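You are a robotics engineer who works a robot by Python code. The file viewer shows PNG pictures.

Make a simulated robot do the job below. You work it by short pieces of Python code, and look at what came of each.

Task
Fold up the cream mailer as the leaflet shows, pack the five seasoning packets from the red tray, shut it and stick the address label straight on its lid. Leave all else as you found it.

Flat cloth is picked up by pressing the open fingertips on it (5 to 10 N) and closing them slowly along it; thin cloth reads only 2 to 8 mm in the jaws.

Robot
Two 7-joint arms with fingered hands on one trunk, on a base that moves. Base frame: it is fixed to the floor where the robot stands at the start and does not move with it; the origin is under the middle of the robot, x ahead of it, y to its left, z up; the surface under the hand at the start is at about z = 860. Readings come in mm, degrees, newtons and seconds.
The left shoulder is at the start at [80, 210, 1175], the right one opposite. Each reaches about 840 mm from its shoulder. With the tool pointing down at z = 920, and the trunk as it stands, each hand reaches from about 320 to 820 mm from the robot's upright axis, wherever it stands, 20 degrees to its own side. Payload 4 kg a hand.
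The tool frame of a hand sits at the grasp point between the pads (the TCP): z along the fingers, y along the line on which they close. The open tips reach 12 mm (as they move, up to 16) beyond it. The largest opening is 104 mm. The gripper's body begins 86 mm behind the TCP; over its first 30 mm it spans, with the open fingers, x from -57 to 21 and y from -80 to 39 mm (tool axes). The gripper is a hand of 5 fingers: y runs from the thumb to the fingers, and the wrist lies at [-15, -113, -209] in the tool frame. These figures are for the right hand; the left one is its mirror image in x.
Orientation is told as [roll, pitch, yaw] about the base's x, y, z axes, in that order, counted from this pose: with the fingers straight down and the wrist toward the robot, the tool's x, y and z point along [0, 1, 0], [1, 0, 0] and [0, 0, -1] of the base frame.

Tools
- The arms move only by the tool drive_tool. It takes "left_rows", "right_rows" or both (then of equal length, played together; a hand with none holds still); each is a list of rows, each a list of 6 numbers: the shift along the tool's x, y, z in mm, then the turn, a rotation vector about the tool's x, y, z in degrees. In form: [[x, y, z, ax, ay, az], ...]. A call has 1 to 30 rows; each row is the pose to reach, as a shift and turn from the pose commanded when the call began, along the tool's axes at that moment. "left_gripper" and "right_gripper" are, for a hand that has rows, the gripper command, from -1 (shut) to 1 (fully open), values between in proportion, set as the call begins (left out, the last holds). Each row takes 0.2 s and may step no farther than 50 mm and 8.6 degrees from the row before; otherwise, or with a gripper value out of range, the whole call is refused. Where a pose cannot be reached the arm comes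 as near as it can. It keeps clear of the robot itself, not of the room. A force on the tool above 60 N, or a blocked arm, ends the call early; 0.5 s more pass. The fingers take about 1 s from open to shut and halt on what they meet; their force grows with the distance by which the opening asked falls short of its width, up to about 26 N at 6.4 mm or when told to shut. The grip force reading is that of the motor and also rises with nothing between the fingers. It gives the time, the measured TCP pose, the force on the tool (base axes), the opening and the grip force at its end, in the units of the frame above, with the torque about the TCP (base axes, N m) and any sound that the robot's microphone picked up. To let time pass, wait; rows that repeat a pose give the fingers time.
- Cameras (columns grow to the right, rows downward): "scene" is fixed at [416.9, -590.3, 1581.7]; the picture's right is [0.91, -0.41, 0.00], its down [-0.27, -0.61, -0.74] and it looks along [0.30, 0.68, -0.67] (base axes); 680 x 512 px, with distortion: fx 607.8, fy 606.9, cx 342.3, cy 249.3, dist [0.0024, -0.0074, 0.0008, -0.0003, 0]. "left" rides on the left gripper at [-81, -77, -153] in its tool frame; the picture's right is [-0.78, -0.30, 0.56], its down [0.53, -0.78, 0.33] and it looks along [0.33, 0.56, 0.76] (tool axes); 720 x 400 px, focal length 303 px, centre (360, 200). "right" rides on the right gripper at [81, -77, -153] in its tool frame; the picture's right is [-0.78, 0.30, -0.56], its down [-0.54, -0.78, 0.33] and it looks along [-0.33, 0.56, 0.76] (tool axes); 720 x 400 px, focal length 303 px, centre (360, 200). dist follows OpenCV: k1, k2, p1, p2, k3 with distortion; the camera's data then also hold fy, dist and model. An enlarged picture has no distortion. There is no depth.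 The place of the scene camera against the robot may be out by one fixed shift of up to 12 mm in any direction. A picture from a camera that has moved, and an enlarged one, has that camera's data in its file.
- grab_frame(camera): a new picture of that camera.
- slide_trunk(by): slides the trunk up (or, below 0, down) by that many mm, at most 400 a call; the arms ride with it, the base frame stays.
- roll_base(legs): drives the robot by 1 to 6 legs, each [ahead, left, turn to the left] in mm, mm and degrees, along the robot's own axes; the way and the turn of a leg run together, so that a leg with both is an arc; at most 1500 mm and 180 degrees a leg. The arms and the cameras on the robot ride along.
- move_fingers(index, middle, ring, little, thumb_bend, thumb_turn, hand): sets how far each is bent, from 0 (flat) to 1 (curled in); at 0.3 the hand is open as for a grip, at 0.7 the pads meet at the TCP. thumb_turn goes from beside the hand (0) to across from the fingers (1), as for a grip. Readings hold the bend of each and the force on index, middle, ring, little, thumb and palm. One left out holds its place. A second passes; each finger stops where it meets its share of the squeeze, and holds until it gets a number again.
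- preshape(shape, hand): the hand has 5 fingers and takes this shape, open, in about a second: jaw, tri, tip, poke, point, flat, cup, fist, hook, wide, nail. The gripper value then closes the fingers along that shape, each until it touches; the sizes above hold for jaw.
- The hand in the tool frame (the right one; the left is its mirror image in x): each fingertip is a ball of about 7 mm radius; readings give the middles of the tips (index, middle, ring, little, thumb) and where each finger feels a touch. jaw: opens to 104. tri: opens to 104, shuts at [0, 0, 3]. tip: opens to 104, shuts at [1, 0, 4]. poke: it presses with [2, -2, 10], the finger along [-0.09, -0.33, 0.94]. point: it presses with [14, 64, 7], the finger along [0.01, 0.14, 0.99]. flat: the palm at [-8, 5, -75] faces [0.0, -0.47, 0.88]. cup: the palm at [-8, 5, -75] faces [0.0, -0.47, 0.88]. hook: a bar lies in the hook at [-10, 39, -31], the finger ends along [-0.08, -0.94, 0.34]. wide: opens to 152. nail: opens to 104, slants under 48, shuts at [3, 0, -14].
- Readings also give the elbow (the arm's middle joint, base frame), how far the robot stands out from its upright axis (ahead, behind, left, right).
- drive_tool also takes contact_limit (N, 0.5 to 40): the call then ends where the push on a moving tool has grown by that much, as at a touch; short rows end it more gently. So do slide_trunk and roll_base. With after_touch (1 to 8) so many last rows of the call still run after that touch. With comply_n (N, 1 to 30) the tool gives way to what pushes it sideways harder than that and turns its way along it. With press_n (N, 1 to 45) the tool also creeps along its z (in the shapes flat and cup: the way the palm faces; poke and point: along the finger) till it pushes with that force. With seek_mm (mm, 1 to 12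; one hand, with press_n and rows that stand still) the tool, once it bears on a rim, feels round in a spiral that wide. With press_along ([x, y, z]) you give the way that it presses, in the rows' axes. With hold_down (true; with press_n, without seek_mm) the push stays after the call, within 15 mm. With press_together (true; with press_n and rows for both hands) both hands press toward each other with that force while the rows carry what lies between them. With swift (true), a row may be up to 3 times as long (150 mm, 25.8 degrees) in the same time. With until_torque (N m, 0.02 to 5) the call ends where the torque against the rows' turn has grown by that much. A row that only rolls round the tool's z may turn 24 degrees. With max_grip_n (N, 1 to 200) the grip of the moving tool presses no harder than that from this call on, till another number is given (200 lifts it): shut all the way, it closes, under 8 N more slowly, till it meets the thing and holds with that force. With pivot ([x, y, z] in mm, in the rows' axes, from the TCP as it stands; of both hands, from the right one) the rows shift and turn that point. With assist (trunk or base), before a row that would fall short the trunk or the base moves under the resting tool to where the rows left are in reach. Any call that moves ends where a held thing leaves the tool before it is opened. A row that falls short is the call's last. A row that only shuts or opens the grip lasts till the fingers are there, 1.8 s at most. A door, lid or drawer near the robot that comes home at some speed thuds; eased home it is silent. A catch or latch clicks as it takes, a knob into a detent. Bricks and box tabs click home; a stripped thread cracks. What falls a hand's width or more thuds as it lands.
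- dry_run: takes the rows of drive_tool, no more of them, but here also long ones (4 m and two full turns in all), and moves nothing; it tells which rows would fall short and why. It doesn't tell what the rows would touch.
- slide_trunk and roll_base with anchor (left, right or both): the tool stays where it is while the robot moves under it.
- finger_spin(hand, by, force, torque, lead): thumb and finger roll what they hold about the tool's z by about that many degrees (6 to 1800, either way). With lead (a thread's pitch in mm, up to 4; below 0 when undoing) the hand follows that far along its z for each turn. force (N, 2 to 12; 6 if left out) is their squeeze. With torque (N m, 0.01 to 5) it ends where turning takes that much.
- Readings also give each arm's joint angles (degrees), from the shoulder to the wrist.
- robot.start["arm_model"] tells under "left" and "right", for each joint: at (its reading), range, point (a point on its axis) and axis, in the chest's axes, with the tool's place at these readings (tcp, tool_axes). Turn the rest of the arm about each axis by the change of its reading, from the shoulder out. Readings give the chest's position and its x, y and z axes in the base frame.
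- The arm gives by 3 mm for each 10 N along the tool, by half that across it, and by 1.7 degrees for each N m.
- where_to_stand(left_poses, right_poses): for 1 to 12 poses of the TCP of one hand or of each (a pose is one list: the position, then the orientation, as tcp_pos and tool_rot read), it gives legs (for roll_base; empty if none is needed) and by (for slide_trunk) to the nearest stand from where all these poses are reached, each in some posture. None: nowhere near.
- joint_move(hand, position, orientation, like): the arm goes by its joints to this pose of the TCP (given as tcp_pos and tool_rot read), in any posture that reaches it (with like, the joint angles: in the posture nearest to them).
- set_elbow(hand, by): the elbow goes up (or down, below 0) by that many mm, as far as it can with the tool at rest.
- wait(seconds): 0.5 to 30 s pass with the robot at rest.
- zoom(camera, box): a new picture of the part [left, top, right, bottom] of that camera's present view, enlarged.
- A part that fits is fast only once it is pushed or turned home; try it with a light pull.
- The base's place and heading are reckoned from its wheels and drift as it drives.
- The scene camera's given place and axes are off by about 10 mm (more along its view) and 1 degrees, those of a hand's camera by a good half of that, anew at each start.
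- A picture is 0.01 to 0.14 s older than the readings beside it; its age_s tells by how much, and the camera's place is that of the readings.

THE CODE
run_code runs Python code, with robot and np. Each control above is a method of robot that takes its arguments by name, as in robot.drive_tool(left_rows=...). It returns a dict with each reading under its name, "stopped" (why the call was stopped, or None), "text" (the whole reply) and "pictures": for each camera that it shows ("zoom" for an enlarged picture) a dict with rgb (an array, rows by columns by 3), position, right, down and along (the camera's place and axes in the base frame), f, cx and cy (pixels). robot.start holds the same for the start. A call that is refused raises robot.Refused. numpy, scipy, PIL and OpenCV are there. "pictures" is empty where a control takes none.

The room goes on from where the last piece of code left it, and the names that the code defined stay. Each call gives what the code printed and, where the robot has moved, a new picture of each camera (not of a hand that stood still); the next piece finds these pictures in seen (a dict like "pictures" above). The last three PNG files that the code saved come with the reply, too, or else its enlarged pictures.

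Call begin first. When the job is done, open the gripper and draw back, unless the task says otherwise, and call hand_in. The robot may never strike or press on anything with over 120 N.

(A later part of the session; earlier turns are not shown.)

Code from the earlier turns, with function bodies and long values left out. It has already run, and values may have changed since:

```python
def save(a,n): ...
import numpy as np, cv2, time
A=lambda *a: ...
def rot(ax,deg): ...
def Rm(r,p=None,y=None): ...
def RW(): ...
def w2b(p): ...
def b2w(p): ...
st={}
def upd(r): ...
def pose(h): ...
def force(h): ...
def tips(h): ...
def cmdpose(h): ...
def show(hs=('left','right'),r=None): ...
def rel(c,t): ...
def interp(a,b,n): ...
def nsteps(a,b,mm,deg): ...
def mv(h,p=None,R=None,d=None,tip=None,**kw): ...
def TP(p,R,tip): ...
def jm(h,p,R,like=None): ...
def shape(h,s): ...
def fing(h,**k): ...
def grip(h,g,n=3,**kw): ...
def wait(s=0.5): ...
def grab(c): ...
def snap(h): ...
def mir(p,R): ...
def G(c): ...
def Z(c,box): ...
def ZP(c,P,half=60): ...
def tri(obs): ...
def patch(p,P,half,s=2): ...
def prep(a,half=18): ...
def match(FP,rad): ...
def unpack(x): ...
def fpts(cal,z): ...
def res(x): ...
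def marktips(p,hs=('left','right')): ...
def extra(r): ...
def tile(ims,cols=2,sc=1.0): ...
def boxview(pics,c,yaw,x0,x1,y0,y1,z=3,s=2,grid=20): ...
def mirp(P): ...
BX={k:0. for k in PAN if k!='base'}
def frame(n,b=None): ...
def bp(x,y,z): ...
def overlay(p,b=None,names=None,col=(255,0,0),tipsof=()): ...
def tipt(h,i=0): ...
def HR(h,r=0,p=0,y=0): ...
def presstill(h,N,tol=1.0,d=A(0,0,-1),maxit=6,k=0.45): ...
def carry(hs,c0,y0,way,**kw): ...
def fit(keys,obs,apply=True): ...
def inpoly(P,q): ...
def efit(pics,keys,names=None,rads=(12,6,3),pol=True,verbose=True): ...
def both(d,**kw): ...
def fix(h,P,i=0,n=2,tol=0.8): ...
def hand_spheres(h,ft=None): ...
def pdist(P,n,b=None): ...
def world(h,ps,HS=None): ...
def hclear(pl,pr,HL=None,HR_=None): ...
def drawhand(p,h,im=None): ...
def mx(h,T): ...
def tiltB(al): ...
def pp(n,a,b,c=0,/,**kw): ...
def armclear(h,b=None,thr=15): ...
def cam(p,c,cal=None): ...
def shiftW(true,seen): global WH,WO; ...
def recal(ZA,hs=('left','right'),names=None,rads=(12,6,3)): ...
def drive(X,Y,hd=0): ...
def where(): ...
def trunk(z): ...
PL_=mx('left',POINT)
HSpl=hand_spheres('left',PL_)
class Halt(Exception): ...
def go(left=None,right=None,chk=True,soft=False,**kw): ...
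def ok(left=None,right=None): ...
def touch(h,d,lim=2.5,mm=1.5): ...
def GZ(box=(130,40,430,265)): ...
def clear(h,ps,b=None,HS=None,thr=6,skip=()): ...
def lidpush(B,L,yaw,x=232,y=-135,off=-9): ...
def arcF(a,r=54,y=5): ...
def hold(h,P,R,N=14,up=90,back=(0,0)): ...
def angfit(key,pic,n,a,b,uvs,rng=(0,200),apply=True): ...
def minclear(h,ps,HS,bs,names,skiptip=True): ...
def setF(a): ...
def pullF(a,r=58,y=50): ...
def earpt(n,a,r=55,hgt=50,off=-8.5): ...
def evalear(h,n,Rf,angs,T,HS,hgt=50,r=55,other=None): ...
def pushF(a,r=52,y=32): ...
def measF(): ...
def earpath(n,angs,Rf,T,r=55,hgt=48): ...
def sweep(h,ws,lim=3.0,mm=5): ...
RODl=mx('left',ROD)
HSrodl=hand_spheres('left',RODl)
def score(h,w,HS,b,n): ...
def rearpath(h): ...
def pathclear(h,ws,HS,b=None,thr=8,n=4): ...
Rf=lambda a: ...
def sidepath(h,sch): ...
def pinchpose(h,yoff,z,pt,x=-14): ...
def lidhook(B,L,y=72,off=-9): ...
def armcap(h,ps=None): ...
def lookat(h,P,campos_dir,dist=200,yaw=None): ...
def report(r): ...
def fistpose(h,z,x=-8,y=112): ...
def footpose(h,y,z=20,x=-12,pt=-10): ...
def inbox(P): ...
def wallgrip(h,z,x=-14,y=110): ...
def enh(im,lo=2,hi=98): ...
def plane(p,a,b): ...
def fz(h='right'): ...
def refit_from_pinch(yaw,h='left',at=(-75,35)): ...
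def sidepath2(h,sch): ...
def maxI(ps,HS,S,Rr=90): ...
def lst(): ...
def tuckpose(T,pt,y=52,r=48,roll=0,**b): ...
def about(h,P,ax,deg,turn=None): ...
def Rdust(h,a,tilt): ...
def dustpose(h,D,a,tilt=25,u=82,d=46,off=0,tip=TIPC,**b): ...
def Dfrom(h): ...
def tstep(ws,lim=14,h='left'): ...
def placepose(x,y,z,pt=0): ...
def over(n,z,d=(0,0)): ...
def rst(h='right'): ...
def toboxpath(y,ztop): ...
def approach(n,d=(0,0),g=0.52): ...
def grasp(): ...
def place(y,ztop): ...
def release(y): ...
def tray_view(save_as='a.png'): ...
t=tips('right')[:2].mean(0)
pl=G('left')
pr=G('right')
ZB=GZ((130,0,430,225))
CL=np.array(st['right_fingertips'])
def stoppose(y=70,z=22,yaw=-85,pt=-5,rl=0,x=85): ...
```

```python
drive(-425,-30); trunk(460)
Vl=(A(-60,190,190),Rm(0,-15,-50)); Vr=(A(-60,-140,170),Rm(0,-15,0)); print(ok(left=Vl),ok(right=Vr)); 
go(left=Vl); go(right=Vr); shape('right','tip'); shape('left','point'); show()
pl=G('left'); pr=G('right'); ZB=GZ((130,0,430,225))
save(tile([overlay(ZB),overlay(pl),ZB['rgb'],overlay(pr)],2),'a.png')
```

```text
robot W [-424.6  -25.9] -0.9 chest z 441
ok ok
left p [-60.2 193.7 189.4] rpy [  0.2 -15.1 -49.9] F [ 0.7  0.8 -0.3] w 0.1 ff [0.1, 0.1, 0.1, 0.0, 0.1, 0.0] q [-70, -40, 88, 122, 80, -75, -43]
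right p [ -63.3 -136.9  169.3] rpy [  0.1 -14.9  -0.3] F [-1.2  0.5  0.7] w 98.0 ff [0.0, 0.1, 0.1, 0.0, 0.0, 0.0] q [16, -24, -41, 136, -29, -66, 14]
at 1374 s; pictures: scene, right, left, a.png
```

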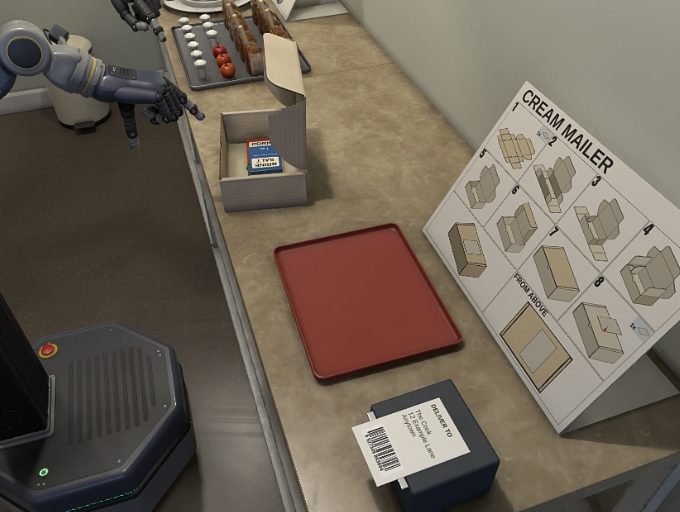

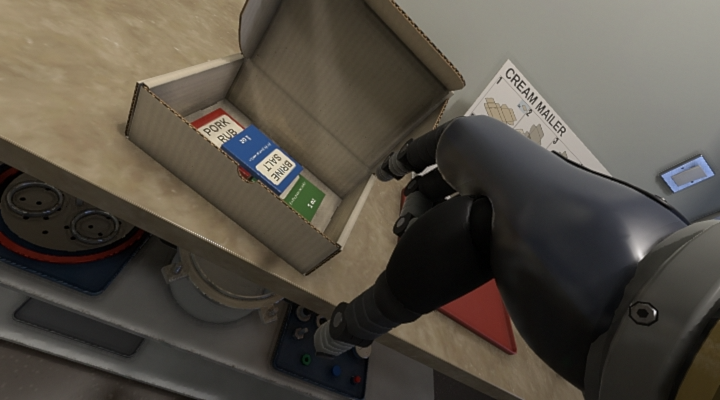

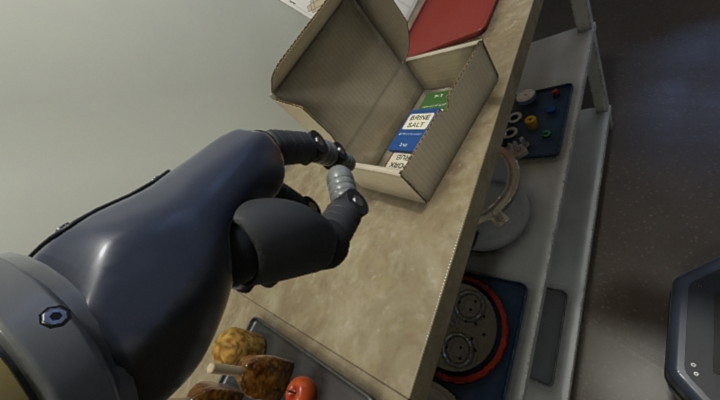

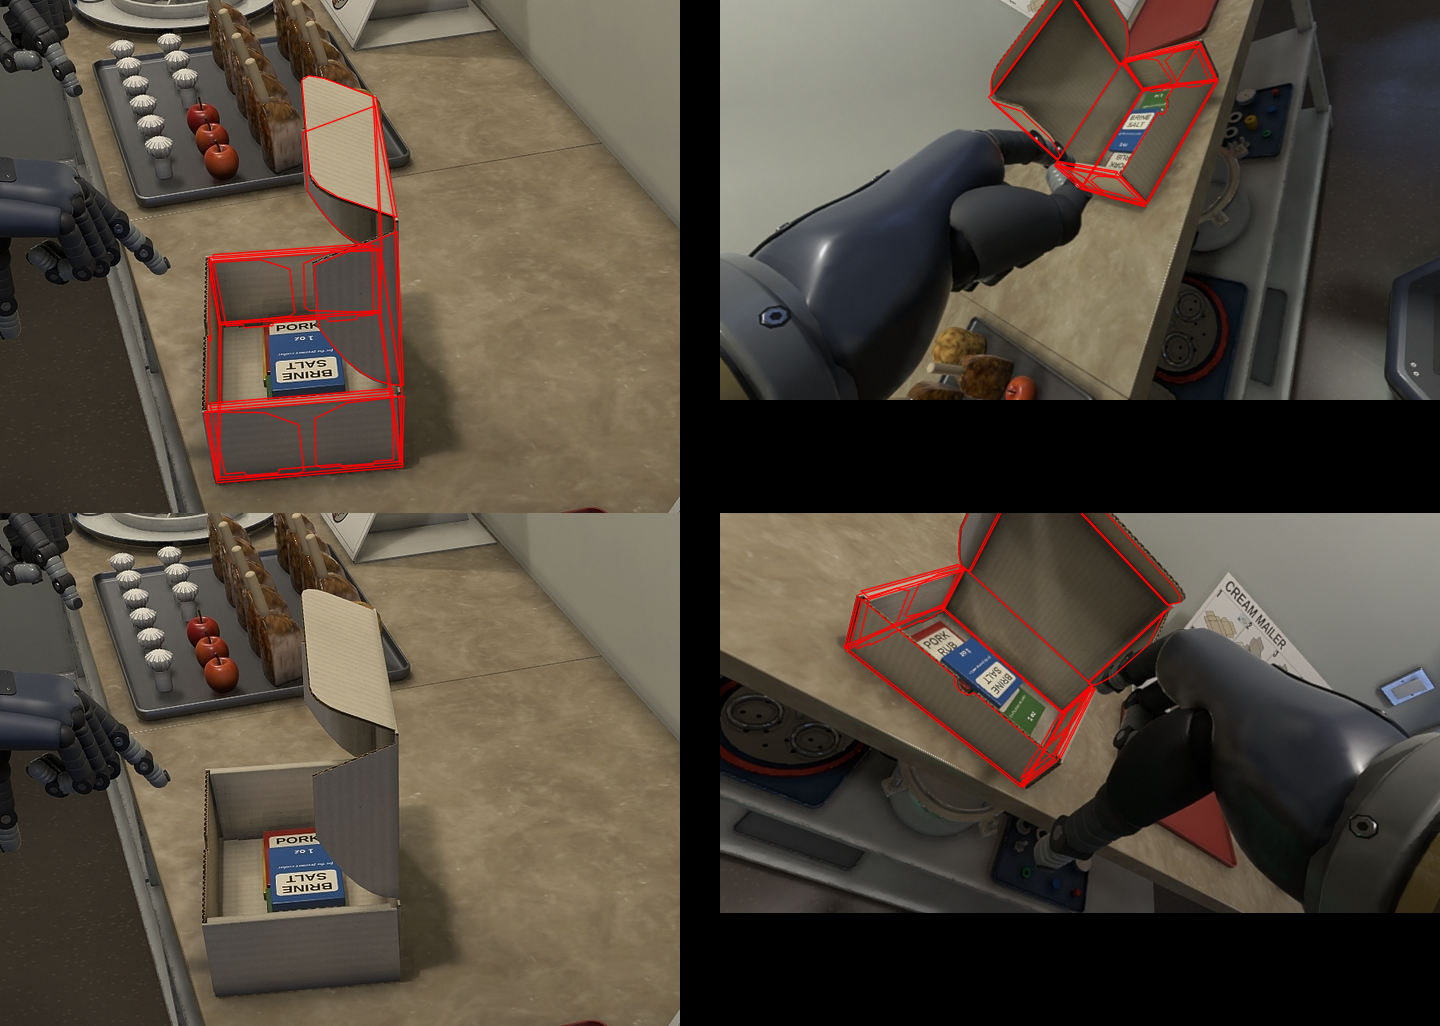

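```python
t=[BX[k] for k in('x','y','yaw')]
efit([pl,pr],['x','y','yaw'],names=['T','Sl','Sr','F','Dr'],rads=(6,3)); s=[BX[k] for k in('x','y','yaw')]
shiftW(t,s); BX.update(x=t[0],y=t[1],yaw=t[2])
pl=G('left'); pr=G('right'); efit([pl,pr],['F'],names=['F'],rads=(5,3))
Rg=Rm(0,0,BX['yaw']); grip('right',-0.25,4)
PF=lambda z:(bp(-76.5,-30,z),Rg)
HStro=hand_spheres('right'); print(clear('right',PF(60),None,HStro,thr=12))
go(right=[PF(130),PF(85)]); go(right=PF(60),mm=4,contact_limit=2.5); grip('right',-1,7,max_grip_n=200); rst()
at=inbox(tips('right')[[0,4]].mean(0))[:2]; print(at)
c0=A(BX['x'],BX['y']); y0=BX['yaw']; z0=pose('right')[0][2]+0.7
def turnway(ys,lead,ctr):
    return [(A(*c,0)+rot('z',y)@A(*at,0)+A(0,0,z0),Rm(0,0,y+l)) for y,l,c in zip(ys,lead,ctr)]
W=turnway([-8,5,20],[10,15,15],[(104,-72),(108,-68),(112,-64)]); print(ok(right=W)); go(right=W,mm=5,deg=2.5); rst()
refit_from_pinch(20,'right',at); ZB=GZ((130,0,430,225)); pl=G('left')
save(tile([overlay(ZB),overlay(pl)],2),'a.png')
```

```text
efit {'x': 104.9, 'y': -80.7, 'yaw': -11.2} n 36 med 1.17
W [579.1 464.3 860. ] -5.19
efit {'F': 90.6} n 23 med 2.68
{'F': ('f2p', 4)}
0.0 [23.9, 0.0, 0.1, 0.0, 23.6, 0.0] [ 0.1 -0.1 -0.6] [ 22.6 -88.5  61.6] [ 58.4 119.1  60.7] [[2.5, -2.0, 3.5], None, None, None, [0.3, -5.2, 1.9]]
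[-78.7 -29.7]
ok
0.0 [24.3, 0.1, 0.1, 0.1, 23.9, 0.0] [0.2 0.  0.4] [  46.8 -119.1   60.1] [ 56.9 118.9  56.6] [[2.4, -1.5, 2.5], None, None, None, [0.4, -5.7, 2.3]]
at 1389 s; pictures: scene, right, a.png
```

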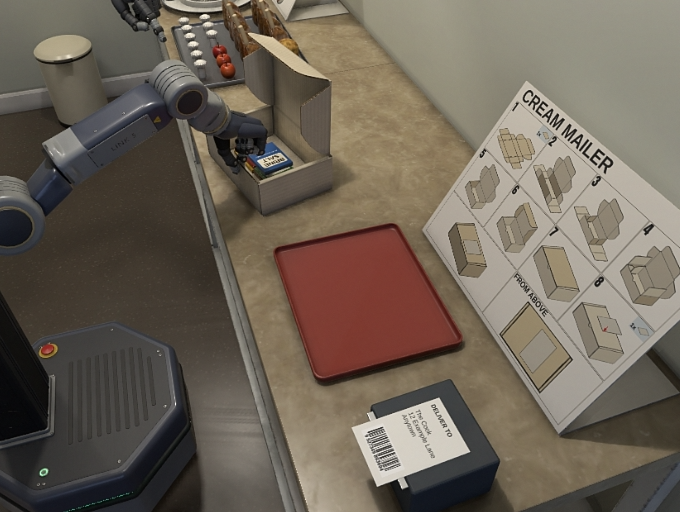

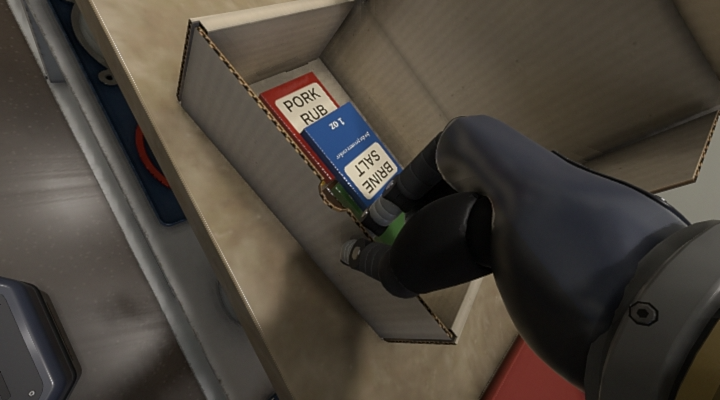

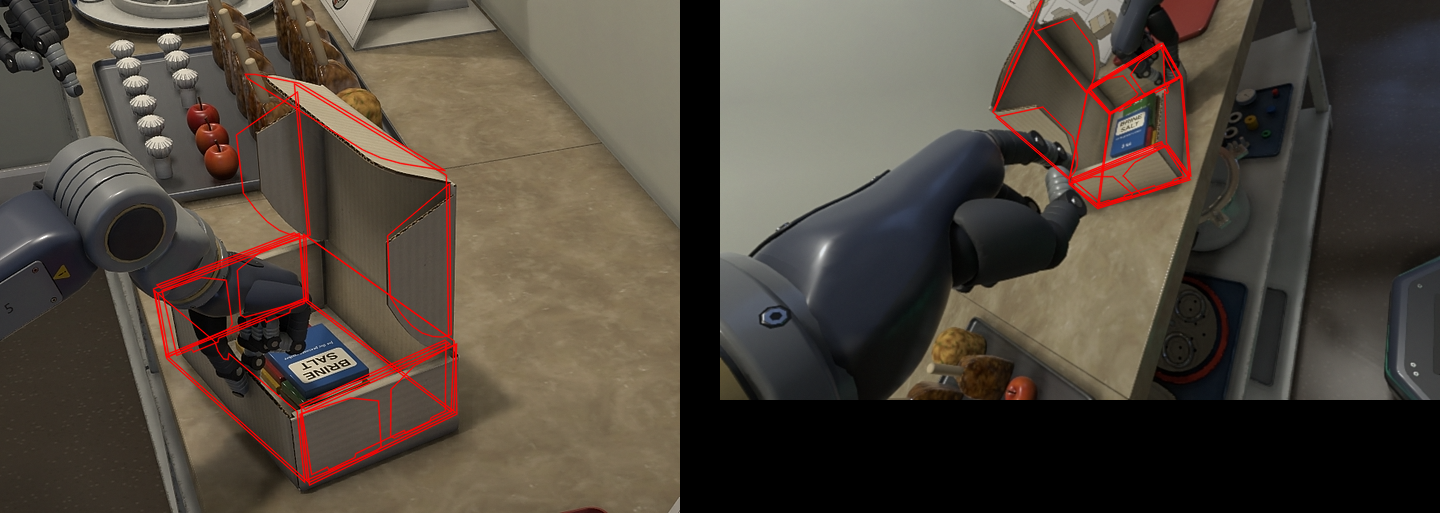

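```python
W=turnway([28,40],[20,20],[(112,-62),(112,-60)]); print(ok(right=W)); go(right=W,mm=5,deg=2.5); rst()
c=cmdpose('right'); go(right=(c[0],Rm(0,0,45)),deg=3,soft=True)
refit_from_pinch(38,'right',at); grip('right',-0.25,5); mv('right',d=[0,0,60],mm=10)
go(right=(bp(-170,-90,170),Rm(0,-15,BX['yaw']+5)))
pl=G('left'); pr=G('right'); ZB=GZ((180,0,440,230))
save(tile([overlay(ZB),overlay(pl),ZB['rgb'],overlay(pr)],2),'a.png')
```

```text
ok
0.0 [25.2, 0.0, 0.1, 0.0, 25.2, 0.0] [ 0.1 -0.4  0.2] [  72.3 -133.2   64.2] [ 61.  123.   60.9] [[2.8, -1.9, 2.8], None, None, None, [-0.4, -5.7, 2.4]]
at 1398 s; pictures: scene, right, a.png
```

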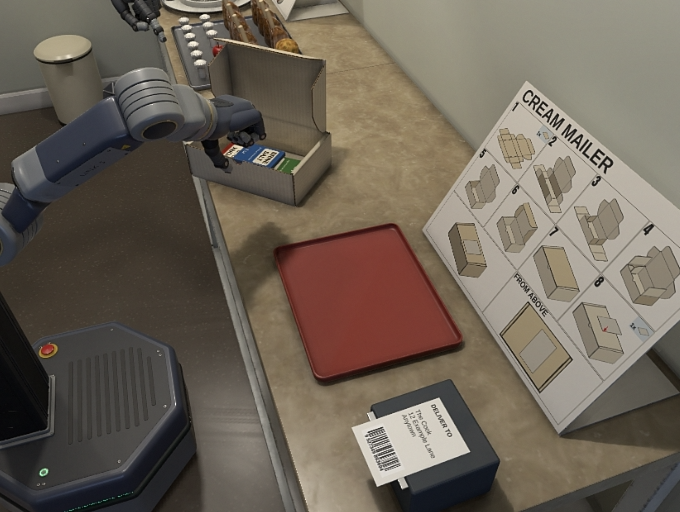

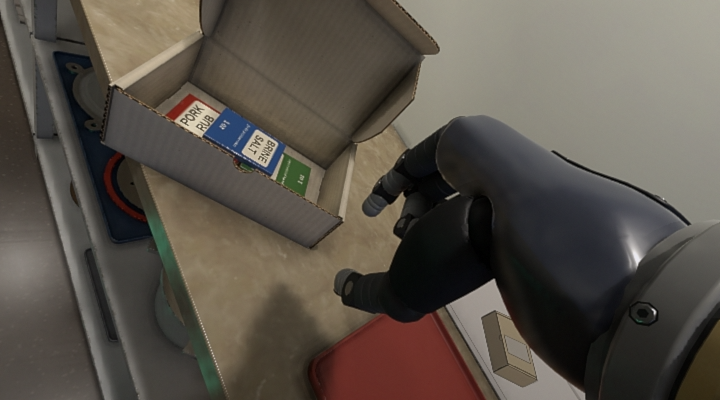

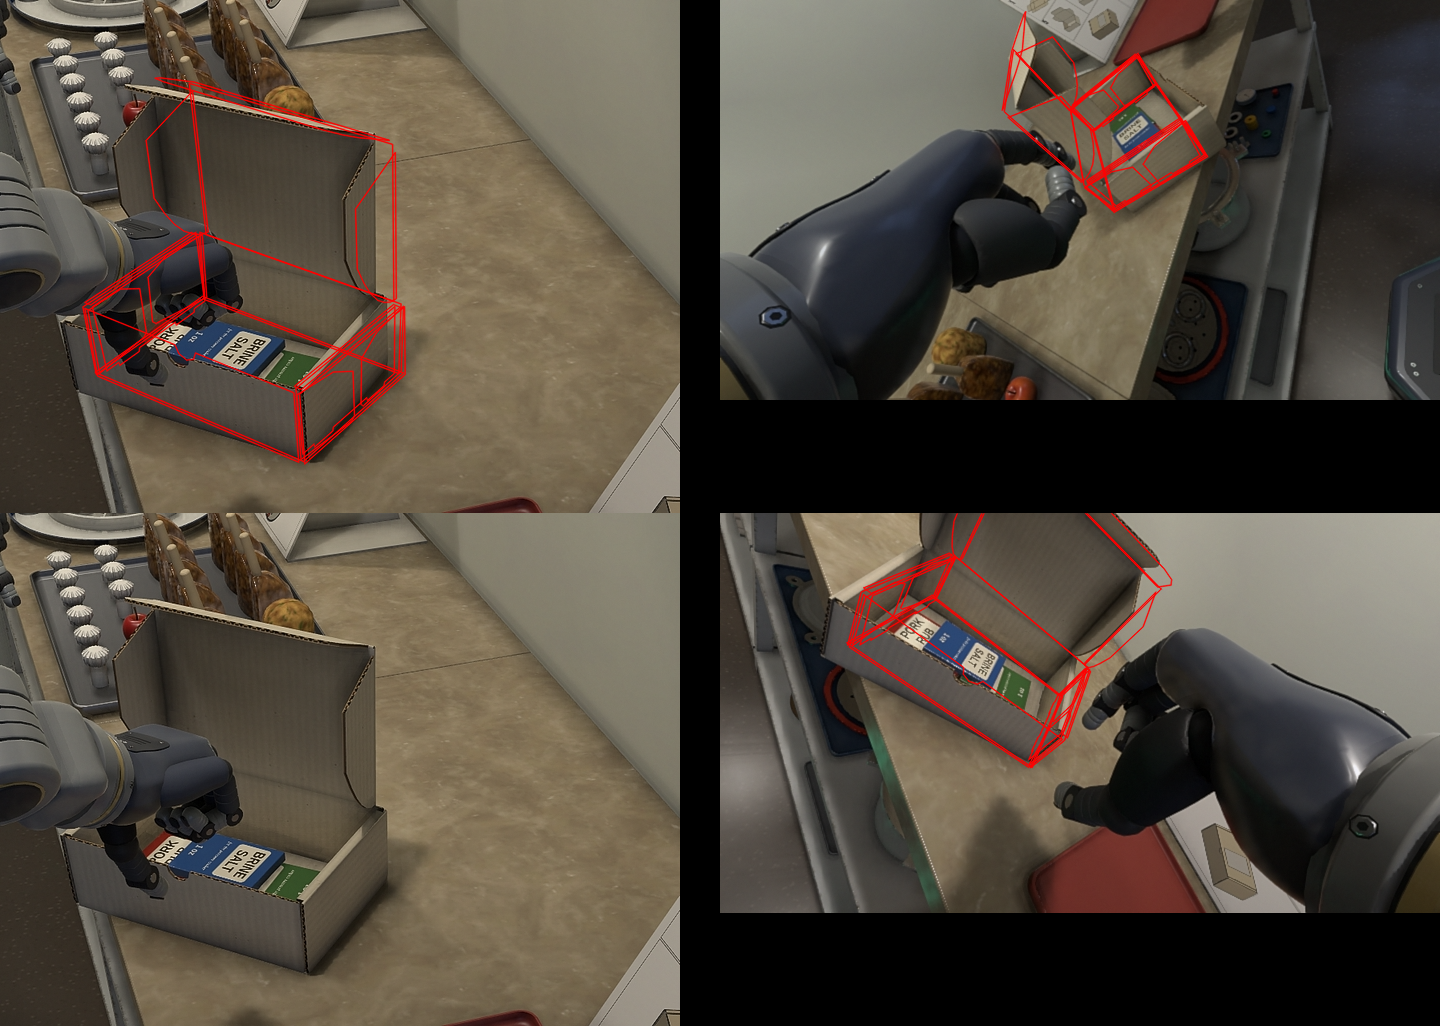

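```python
BX['F']=88
fit(['x','y','yaw','L'],[(ZB,'Sr',-75.5,-116.5,307,459),(ZB,'Sr',-75.5,-187.5,303,390),(ZB,'Sr',75.5,-116.5,388,363),(ZB,'Sr',75.5,-187.5,387,298),(ZB,'Sl',-75.5,116.5,76,391),(ZB,'Sl',-75.5,187.5,62,321),(ZB,'L',290,-105,375,134)])
t=dict(BX)
fit(['x','y','yaw'],[(pr,'Sr',-75.5,-116.5,311,248),(pr,'Sr',-75.5,-187.5,344,221),(pr,'Sl',-75.5,116.5,101,141),(pr,'Sl',-75.5,187.5,110,84),(pr,'L',290,-105,423,57),(pr,'Sr',75.5,-187.5,358,143)],apply=False)
zl=ZP('left',bp(0,0,80),150); zr=ZP('right',bp(0,0,100),230)
save(tile([overlay(zl),overlay(zr),zl['rgb'],overlay(ZB)],2),'a.png')
```

```text
{'x': 99.5, 'y': -63.6, 'yaw': 45.9, 'L': 1.0} res mm [0.7, 0.7, -0.1, 0.2, -0.3, 1.4, -0.6, -0.9, 0.6, -1.3, 0.2, 0.5, -0.4, -0.5]
{'x': 96.6, 'y': -59.0, 'yaw': 46.2} res mm [-3.6, 0.2, -2.6, -0.6, 0.8, 1.0, 1.8, 1.7, 1.5, -0.4, -3.2, 0.1]
at 1398 s; pictures: a.png
```

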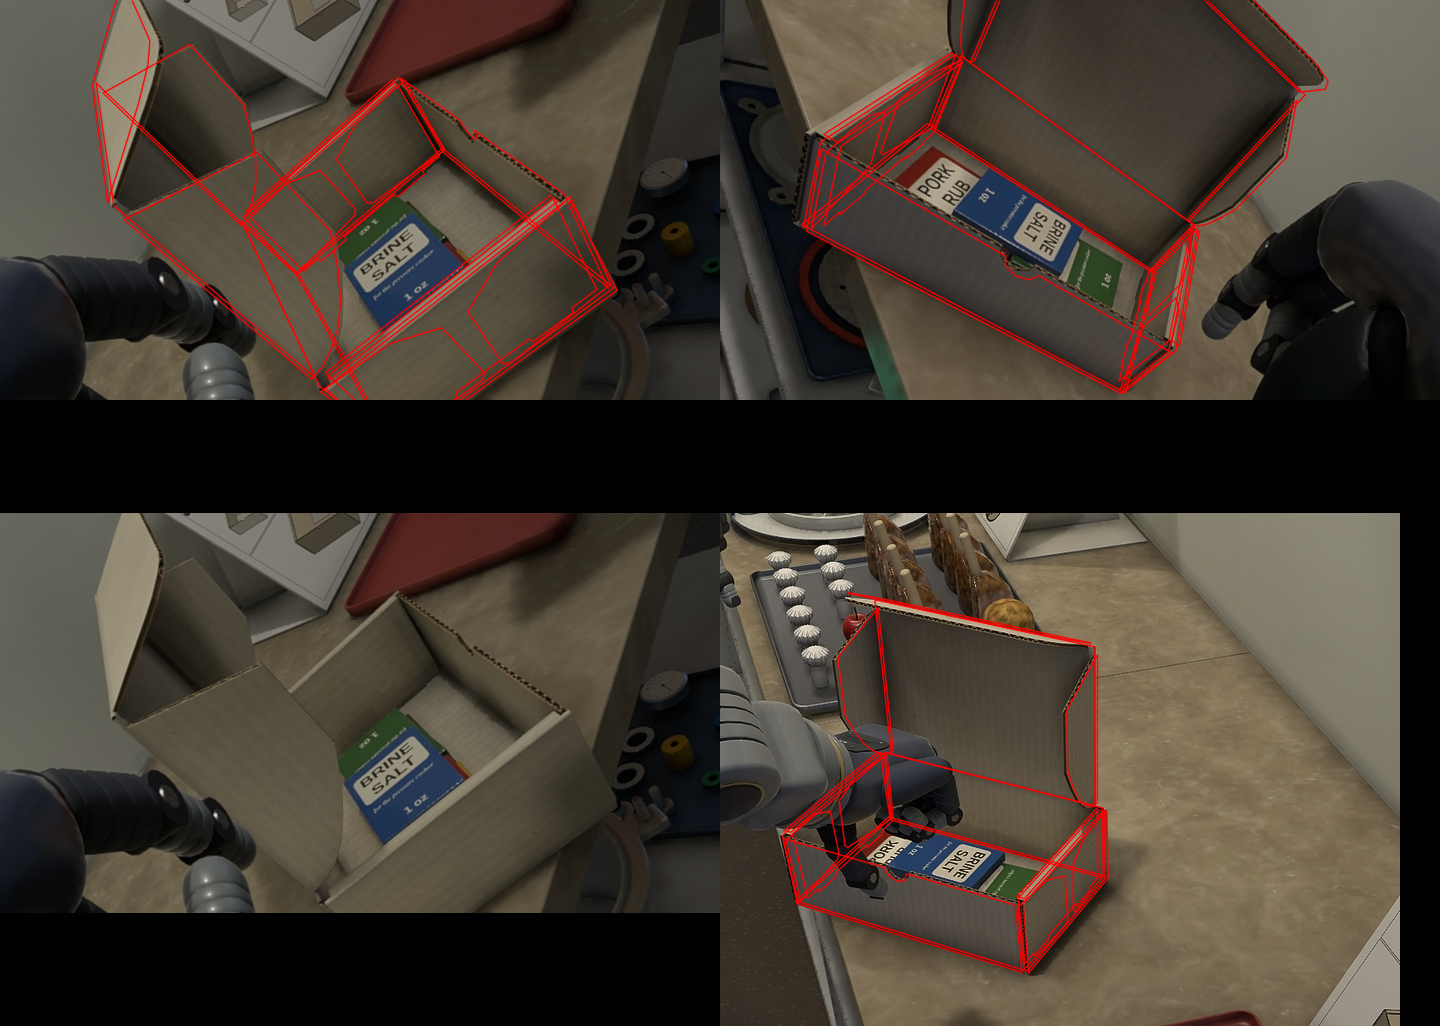

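```python
shiftW([99.5,-63.6,45.9],[98,-60,45.9]); BX.update(T=67,L=2)
fing('left',index=0.0); shape('right','jaw'); grip('right',-0.2,6); fing('right',index=0.53,middle=0.53,ring=0.42,little=0.35,thumb_bend=0.55); wait(2)
CL=np.array(st['right_fingertips']); HScl=hand_spheres('right'); print(CL,np.array(st['left_fingertips'])[0])
def rodstop(y=85,z=28,th=40,ph=-10,x=86):
    th,ph=np.radians([th,ph]); r=A(np.sin(ph)*np.cos(th),-np.cos(th)*np.cos(ph),-np.sin(th)); n=A(-np.cos(ph),-np.sin(ph),0)
    Rb=np.stack([np.cross(r,n),r,n],1); Rt=np.stack([A(1,0,0),A(0,.882,.471),A(0,-.471,.882)],1)
    return TP(bp(x,y,z),rot('z',BX['yaw'])@Rb@Rt.T,RODl[0])
for y,th,ph in [(85,40,-10),(75,40,-15),(65,40,-22),(75,50,-15),(60,45,-28)]:
    P=rodstop(y,28,th,ph); print(y,th,ph,clear('left',P,None,HSrodl,thr=14),clear('left',P,{'L':68,'T':100},HSrodl,thr=14),P[0]+P[1]@A(15,-113,-209),P[0]+P[1]@A(-81,-77,-153),ok(left=[(P[0]+A(0,0,120),P[1]),P]))
def claw(L,T,r=42,y=55,B=None):
    b={'L':L,'T':T}; 
    if B is not None: b['B']=B
    th=inbox(pp('T',290+r,y,-9.0,**b)); d=np.linalg.norm((CL[:2].mean(0)-CL[4])[1:])
    us=np.arange(200,290,0.1); P=np.array([inbox(pp('L',u,y,-8.5,**b)) for u in (us[0],us[-1])]); Ps=np.linspace(P[0],P[1],len(us))
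    i=np.argmin(abs(np.linalg.norm(Ps-th,axis=1)-d)); v=Ps[i]-th; v0=CL[:2].mean(0)-CL[4]
    pt=-np.degrees(np.arctan2(v[2],v[0]))-np.degrees(np.arctan2(v0[2],v0[1]))
    return TP(bp(*th),Rm(0,pt,BX['yaw']),CL[4]),round(pt,1),round(290-us[i],1)
CS=[(2,70),(12,82),(25,88),(40,92),(52,97),(62,100),(68,100),(72,100)]
for L,T in CS:
    w,pt,ub=claw(L,T); print(L,T,pt,ub,clear('right',w,{'L':L,'T':T},HScl,thr=9),inbox(pp('T',355.5,0,-1.5,L=L,T=T))[[0,2]])
```

```text
W [577.9 468.  860. ] -5.19
[[  5.8  28.5   3.7]
 [-10.7  29.7   4.7]
 [-27.5  43.6   0.5]
 [-43.3  52.8 -16.8]
 [  0.5 -29.3   2.7]] [-12.2  95.3 -24. ]
85 40 -10 {'B': ('tip0', 1), 'BEl': ('f0m', 7), 'Sl': ('tip4', 6), 'Rl': ('tip4', 7), 'Il': ('tip4', 13)} {'B': ('tip0', 1), 'BEl': ('f0m', 7), 'Sl': ('tip4', 6), 'Rl': ('tip4', 7), 'Il': ('tip4', 13)} [ 15.5 276.2 182.2] [ 51.6 171.1 218.4] left hand would fall short: row 10, 11, 12, 13, 14, 15, 16, 17, 18 (row 10: joint 1 at its end (1 is at the shoulder); short by 8.0 mm and 4.0 degrees; another posture of the arm reaches the last pose; with assist the robot looks 
75 40 -15 {'B': ('tip0', 1), 'L': ('f0p', 13), 'BEl': ('tip4', 1), 'Dl': ('tip4', 10), 'Sl': ('tip4', -2), 'Rl': ('tip4', -1), 'Il': ('tip4', 5)} {'B': ('tip0', 1), 'L': ('tip4', 11), 'BEl': ('tip4', 1), 'Dl': ('tip4', 9), 'Sl': ('tip4', -2), 'Rl': ('tip4', -1), 'Il': ('tip4', 5)} [ 42.1 275.6 182.2] [ 68.9 167.8 218.4] left hand would fall short: row 8, 9, 10, 11, 12, 13, 14, 15, 16, 17 (row 8: joint 1 at its end (1 is at the shoulder); short by 7.0 mm and 3.0 degrees; another posture of the arm reaches the last pose; with assist the robot looks
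65 40 -22 {'B': ('tip4', -1), 'L': ('tip4', 5), 'BEl': ('tip4', -6), 'Dl': ('tip4', 3), 'Sl': ('tip4', -8), 'Rl': ('tip4', -6), 'Il': ('tip4', -3)} {'B': ('tip4', -1), 'L': ('tip4', 3), 'BEl': ('tip4', -6), 'Dl': ('tip4', 1), 'Sl': ('tip4', -8), 'Rl': ('tip4', -6), 'Il': ('tip4', -3)} [ 77.2 274.7 182.2] [ 90.6 164.4 218.4] left hand would fall short: row 7, 8, 9, 10, 11, 12, 13, 14, 15, 16, 17 (row 7: joint 1, 2 at its end (1 is at the shoulder); short by 7.0 mm and 3.0 degrees; another posture of the arm reaches the last pose; with assist the robot
75 50 -15 {'B': ('tip0', 1), 'L': ('f0p', 7), 'BEl': ('tip4', 0), 'Dl': ('tip4', 1), 'Sl': ('tip4', -3), 'Rl': ('tip4', -4), 'Il': ('tip4', -1)} {'B': ('tip0', 1), 'L': ('tip4', 3), 'BEl': ('tip4', 0), 'Dl': ('tip4', 1), 'Sl': ('tip4', -3), 'Rl': ('tip4', -4), 'Il': ('tip4', -1)} [ 57.6 249.7 219. ] [ 86.8 137.9 236.2] left hand would fall short: row 8, 9, 10, 11, 12, 13, 14, 15, 16, 17, 18 (row 8: joint 1, 2 at its end (1 is at the shoulder); short by 12.0 mm and 7.0 degrees; another posture of the arm reaches the last pose; with assist the rob
60 45 -28 {'B': ('tip4', -4), 'L': ('tip4', -3), 'BEl': ('tip4', -2), 'Dl': ('tip4', -6), 'Sl': ('tip4', 0), 'Rl': ('tip4', -3), 'Il': ('tip4', -3)} {'B': ('tip4', -4), 'L': ('tip4', -4), 'BEl': ('tip4', -2), 'Dl': ('tip4', -6), 'Sl': ('tip4', 0), 'Rl': ('tip4', -3), 'Il': ('tip4', -3)} [109.6 260.  201.3] [112.2 146.4 228.1] left hand would fall short: row 6, 7, 8, 9, 10, 11, 12, 13, 14, 15, 16, 17, 18 (row 6: joint 1, 2 at its end (1 is at the shoulder); short by 5.0 mm and 3.0 degrees; another posture of the arm reaches the last pose; with assist th
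2 70 40.3 14.6 {'L': ('tip0', 0), 'T': ('tip4', 0)} [ 24.5 242.1]
12 82 23.7 17.3 {'L': ('tip0', 0), 'T': ('tip4', 0)} [ -5.9 216.3]
25 88 8.3 19.5 {'L': ('tip0', 0), 'T': ('tip4', 0)} [-34.5 186.7]
40 92 -8.0 21.3 {'L': ('tip0', 0), 'T': ('tip4', 0)} [-57.7 149.4]
52 97 -20.9 24.2 {'L': ('tip0', 0), 'T': ('tip4', 0)} [-66.4 115.6]
62 100 -31.3 26.1 {'L': ('tip0', 0), 'T': ('tip4', 0)} [-68.7  88.1]
68 100 -37.3 26.1 {'L': ('tip0', 0), 'T': ('tip4', 0)} [-69.5  72.5]
72 100 -41.3 26.1 {'F': ('tip4', 8), 'L': ('tip0', 0), 'T': ('tip4', 0)} [-69.2  62. ]
at 1406 s; pictures: scene, left
```

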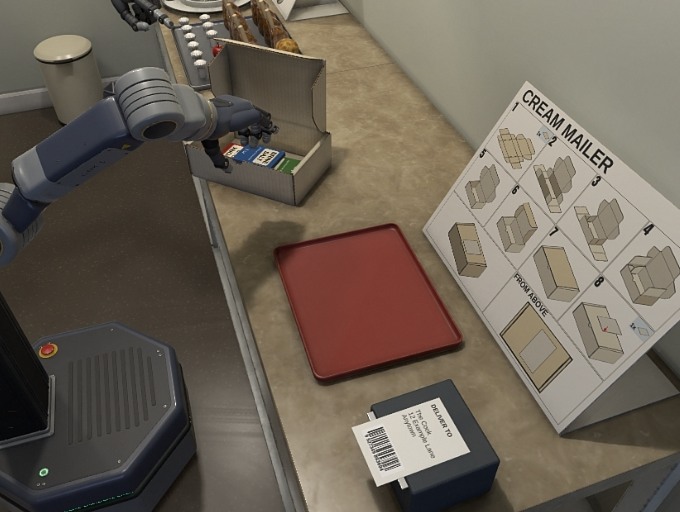

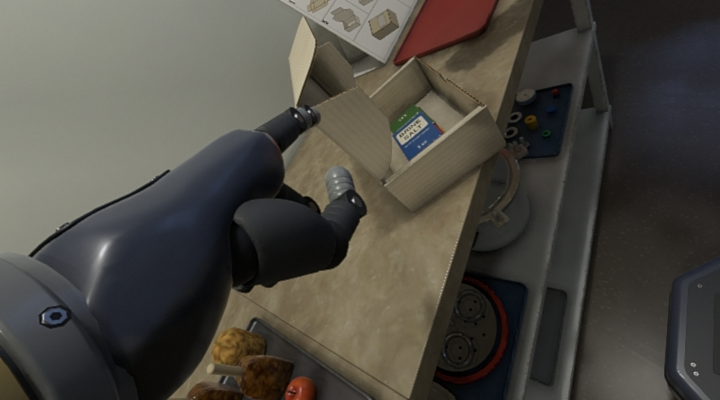

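```python
P=rodstop(88,28,40,-10,88); Pup=(P[0]+rot('z',BX['yaw'])@A(25,25,110),P[1])
print(Pup[0],clear('left',Pup,None,HSrodl,thr=40))
Pm=(A(-20,200,200),P[1])
jm('left',*Pm,like=[17,29,-18,110,7,-85,5]); show('left')
Wl=[Pup,(P[0]+rot('z',BX['yaw'])@A(12,8,0),P[1]),P]; o=ok(left=Wl); print(o,pathclear('left',Wl,HSrodl,thr=8))
Wc=[claw(L,T,y=78)[0] for L,T in CS]
prec=[(bp(-60,20,290),Rm(0,10,BX['yaw'])),(Wc[0][0]+A(0,0,35),Wc[0][1])]
print(pathclear('right',prec,HScl,thr=15),ok(right=prec+Wc),[hclear(P,w,HSrodl,HScl) for w in Wc[:2]])
```

```text
[  2.7 107.4 176.3] {'L': ('tip0', 23), 'Dl': ('tip0', 25)}
left p [-19.1 199.2 199.5] rpy [-68.4  34.6 -19.2] F [-0.3  0.1  0.4] w 50.9 ff [0.0, 0.1, 0.0, 0.0, 0.1, 0.1] q [72, 42, -61, 83, 93, -101, 28]
ok {'B': ('tip0', 3)}
{'T': ('tip1', 6), 'L': ('tip1', 14)} ok [('cam', 'f0p', 82), ('cam', 'f0p', 88)]
at 1412 s; pictures: scene, left
```

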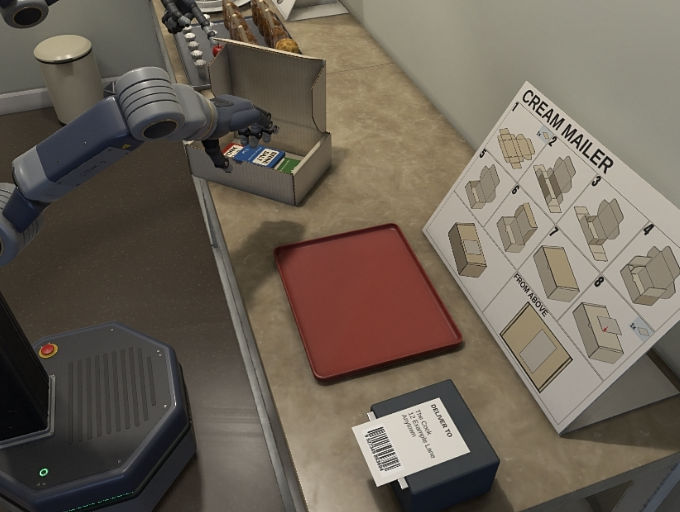

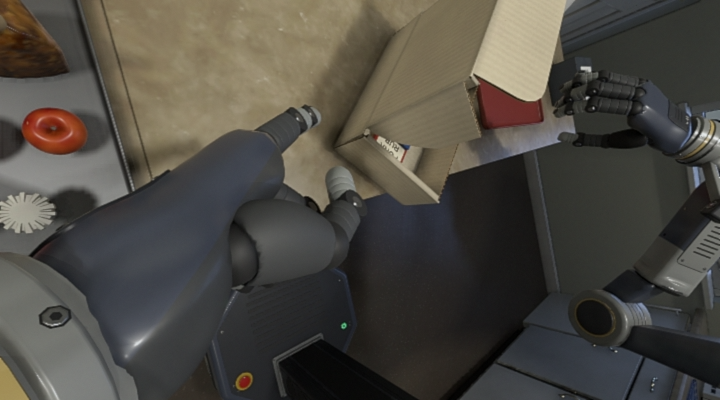

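```python
go(left=Wl[:2],mm=15); go(left=Wl[2],mm=2,contact_limit=1.5); print(inbox(tips('left')[0]),force('left'))
prec=[(bp(-60,20,300),Rm(0,10,BX['yaw'])),(Wc[0][0]+A(0,0,45),Wc[0][1])]
print(pathclear('right',prec,HScl,thr=15)); go(right=prec); show('right')
pl=G('left'); pr=G('right'); ZB=GZ((180,0,440,230))
save(tile([overlay(ZB),overlay(pl),ZB['rgb'],overlay(pr)],2),'a.png')
```

```text
[85.1 89.7 29.3] [-0.3 -0.8 -0.4]
{}
right p [ 99.1  48.2 267.1] rpy [-0.3 40.3 45.7] F [-0.4 -0.4 -0.8] w 41.7 ff [0.0, 0.1, 0.0, 0.0, 0.1, 0.1] q [-22, 88, -61, 25, 62, -103, -3]
at 1421 s; pictures: scene, right, left, a.png
```

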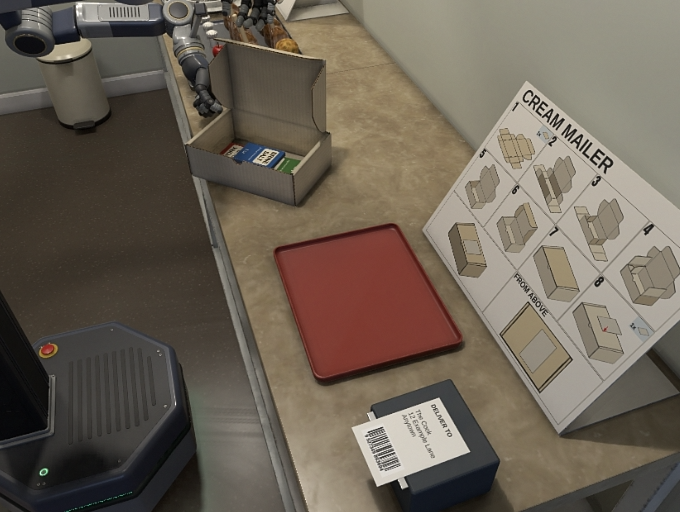

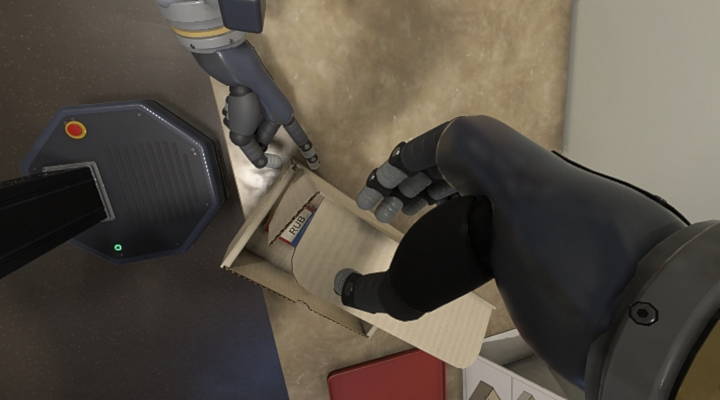

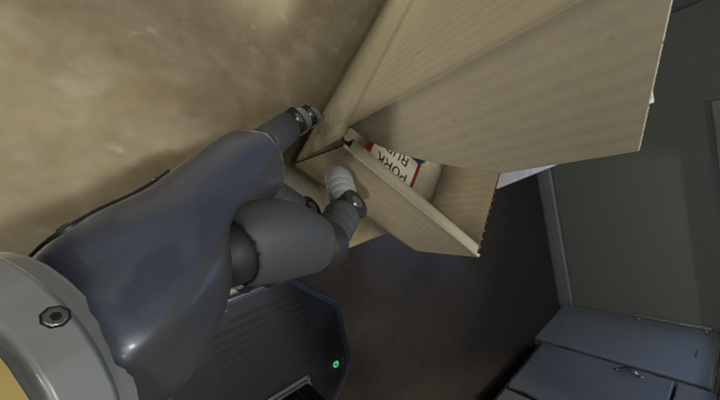

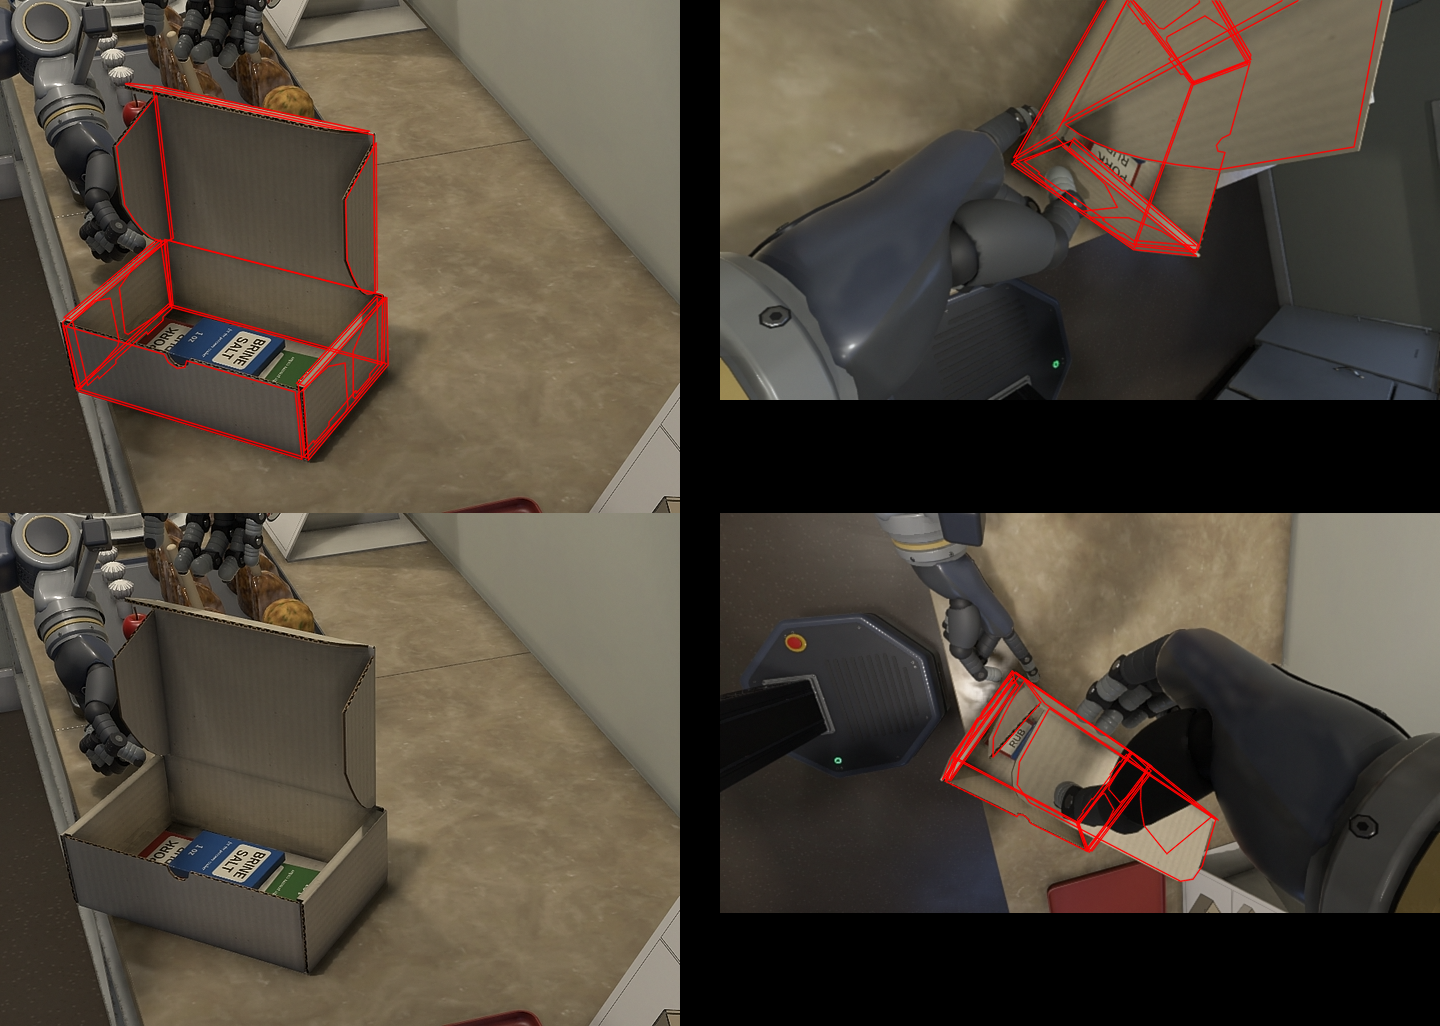

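```python
bx_=rot('z',BX['yaw'])[:,0]
def cst(): print('R',force('right')@rot('z',BX['yaw']),st['right_finger forces'],'L',force('left')@rot('z',BX['yaw']),st['left_finger forces'][0])
def cstep(cs,lim=9,y=78):
    for c in cs:
        go(right=claw(*c,y=y)[0],mm=3,deg=3,chk=False,hold=1,soft=True); BX.update(L=c[0],T=c[1]); print(c,end=' '); cst()
        if sum(st['right_finger forces'])>lim: raise Halt('force')
w=Wc[0]; go(right=(w[0]+bx_*3+A(0,0,6),w[1]),mm=6,contact_limit=2); cst()
cstep([(2,70),(6,78),(12,84),(18,87),(25,89)])
def views():
    global pl,pr,ZB
    pl=G('left'); pr=G('right'); ZB=GZ((180,0,440,230)); save(tile([overlay(ZB),overlay(pl),ZB['rgb'],overlay(pr)],2),'a.png')
views()
```

```text
R [ 0.7 -0.2  0. ] [0.0, 0.1, 0.0, 0.0, 0.0, 0.0] L [ 0.2 -0.3  1.1] 0.0
(2, 70) R [-0.5  0.3  1.4] [0.1, 0.0, 0.0, 0.1, 1.1, 0.0] L [-1.1  0.4  0.2] 0.1
(6, 78) R [-0.4  0.6  0.1] [0.0, 0.0, 0.0, 0.1, 0.7, 0.1] L [-0.3 -0.   0.4] 0.0
(12, 84) R [0. 0. 1.] [0.0, 0.0, 0.0, 0.0, 1.8, 0.0] L [ 0.4 -0.3  0.7] 0.0
(18, 87) R [-0.5  0.   1.8] [0.1, 0.0, 0.0, 0.0, 1.8, 0.0] L [0.5 0.5 0. ] 0.1
(25, 89) R [-0.5  1.6  3. ] [0.0, 0.0, 0.1, 0.0, 2.7, 0.0] L [0.6 0.1 0. ] 0.1
at 1431 s; pictures: scene, right, a.png
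```

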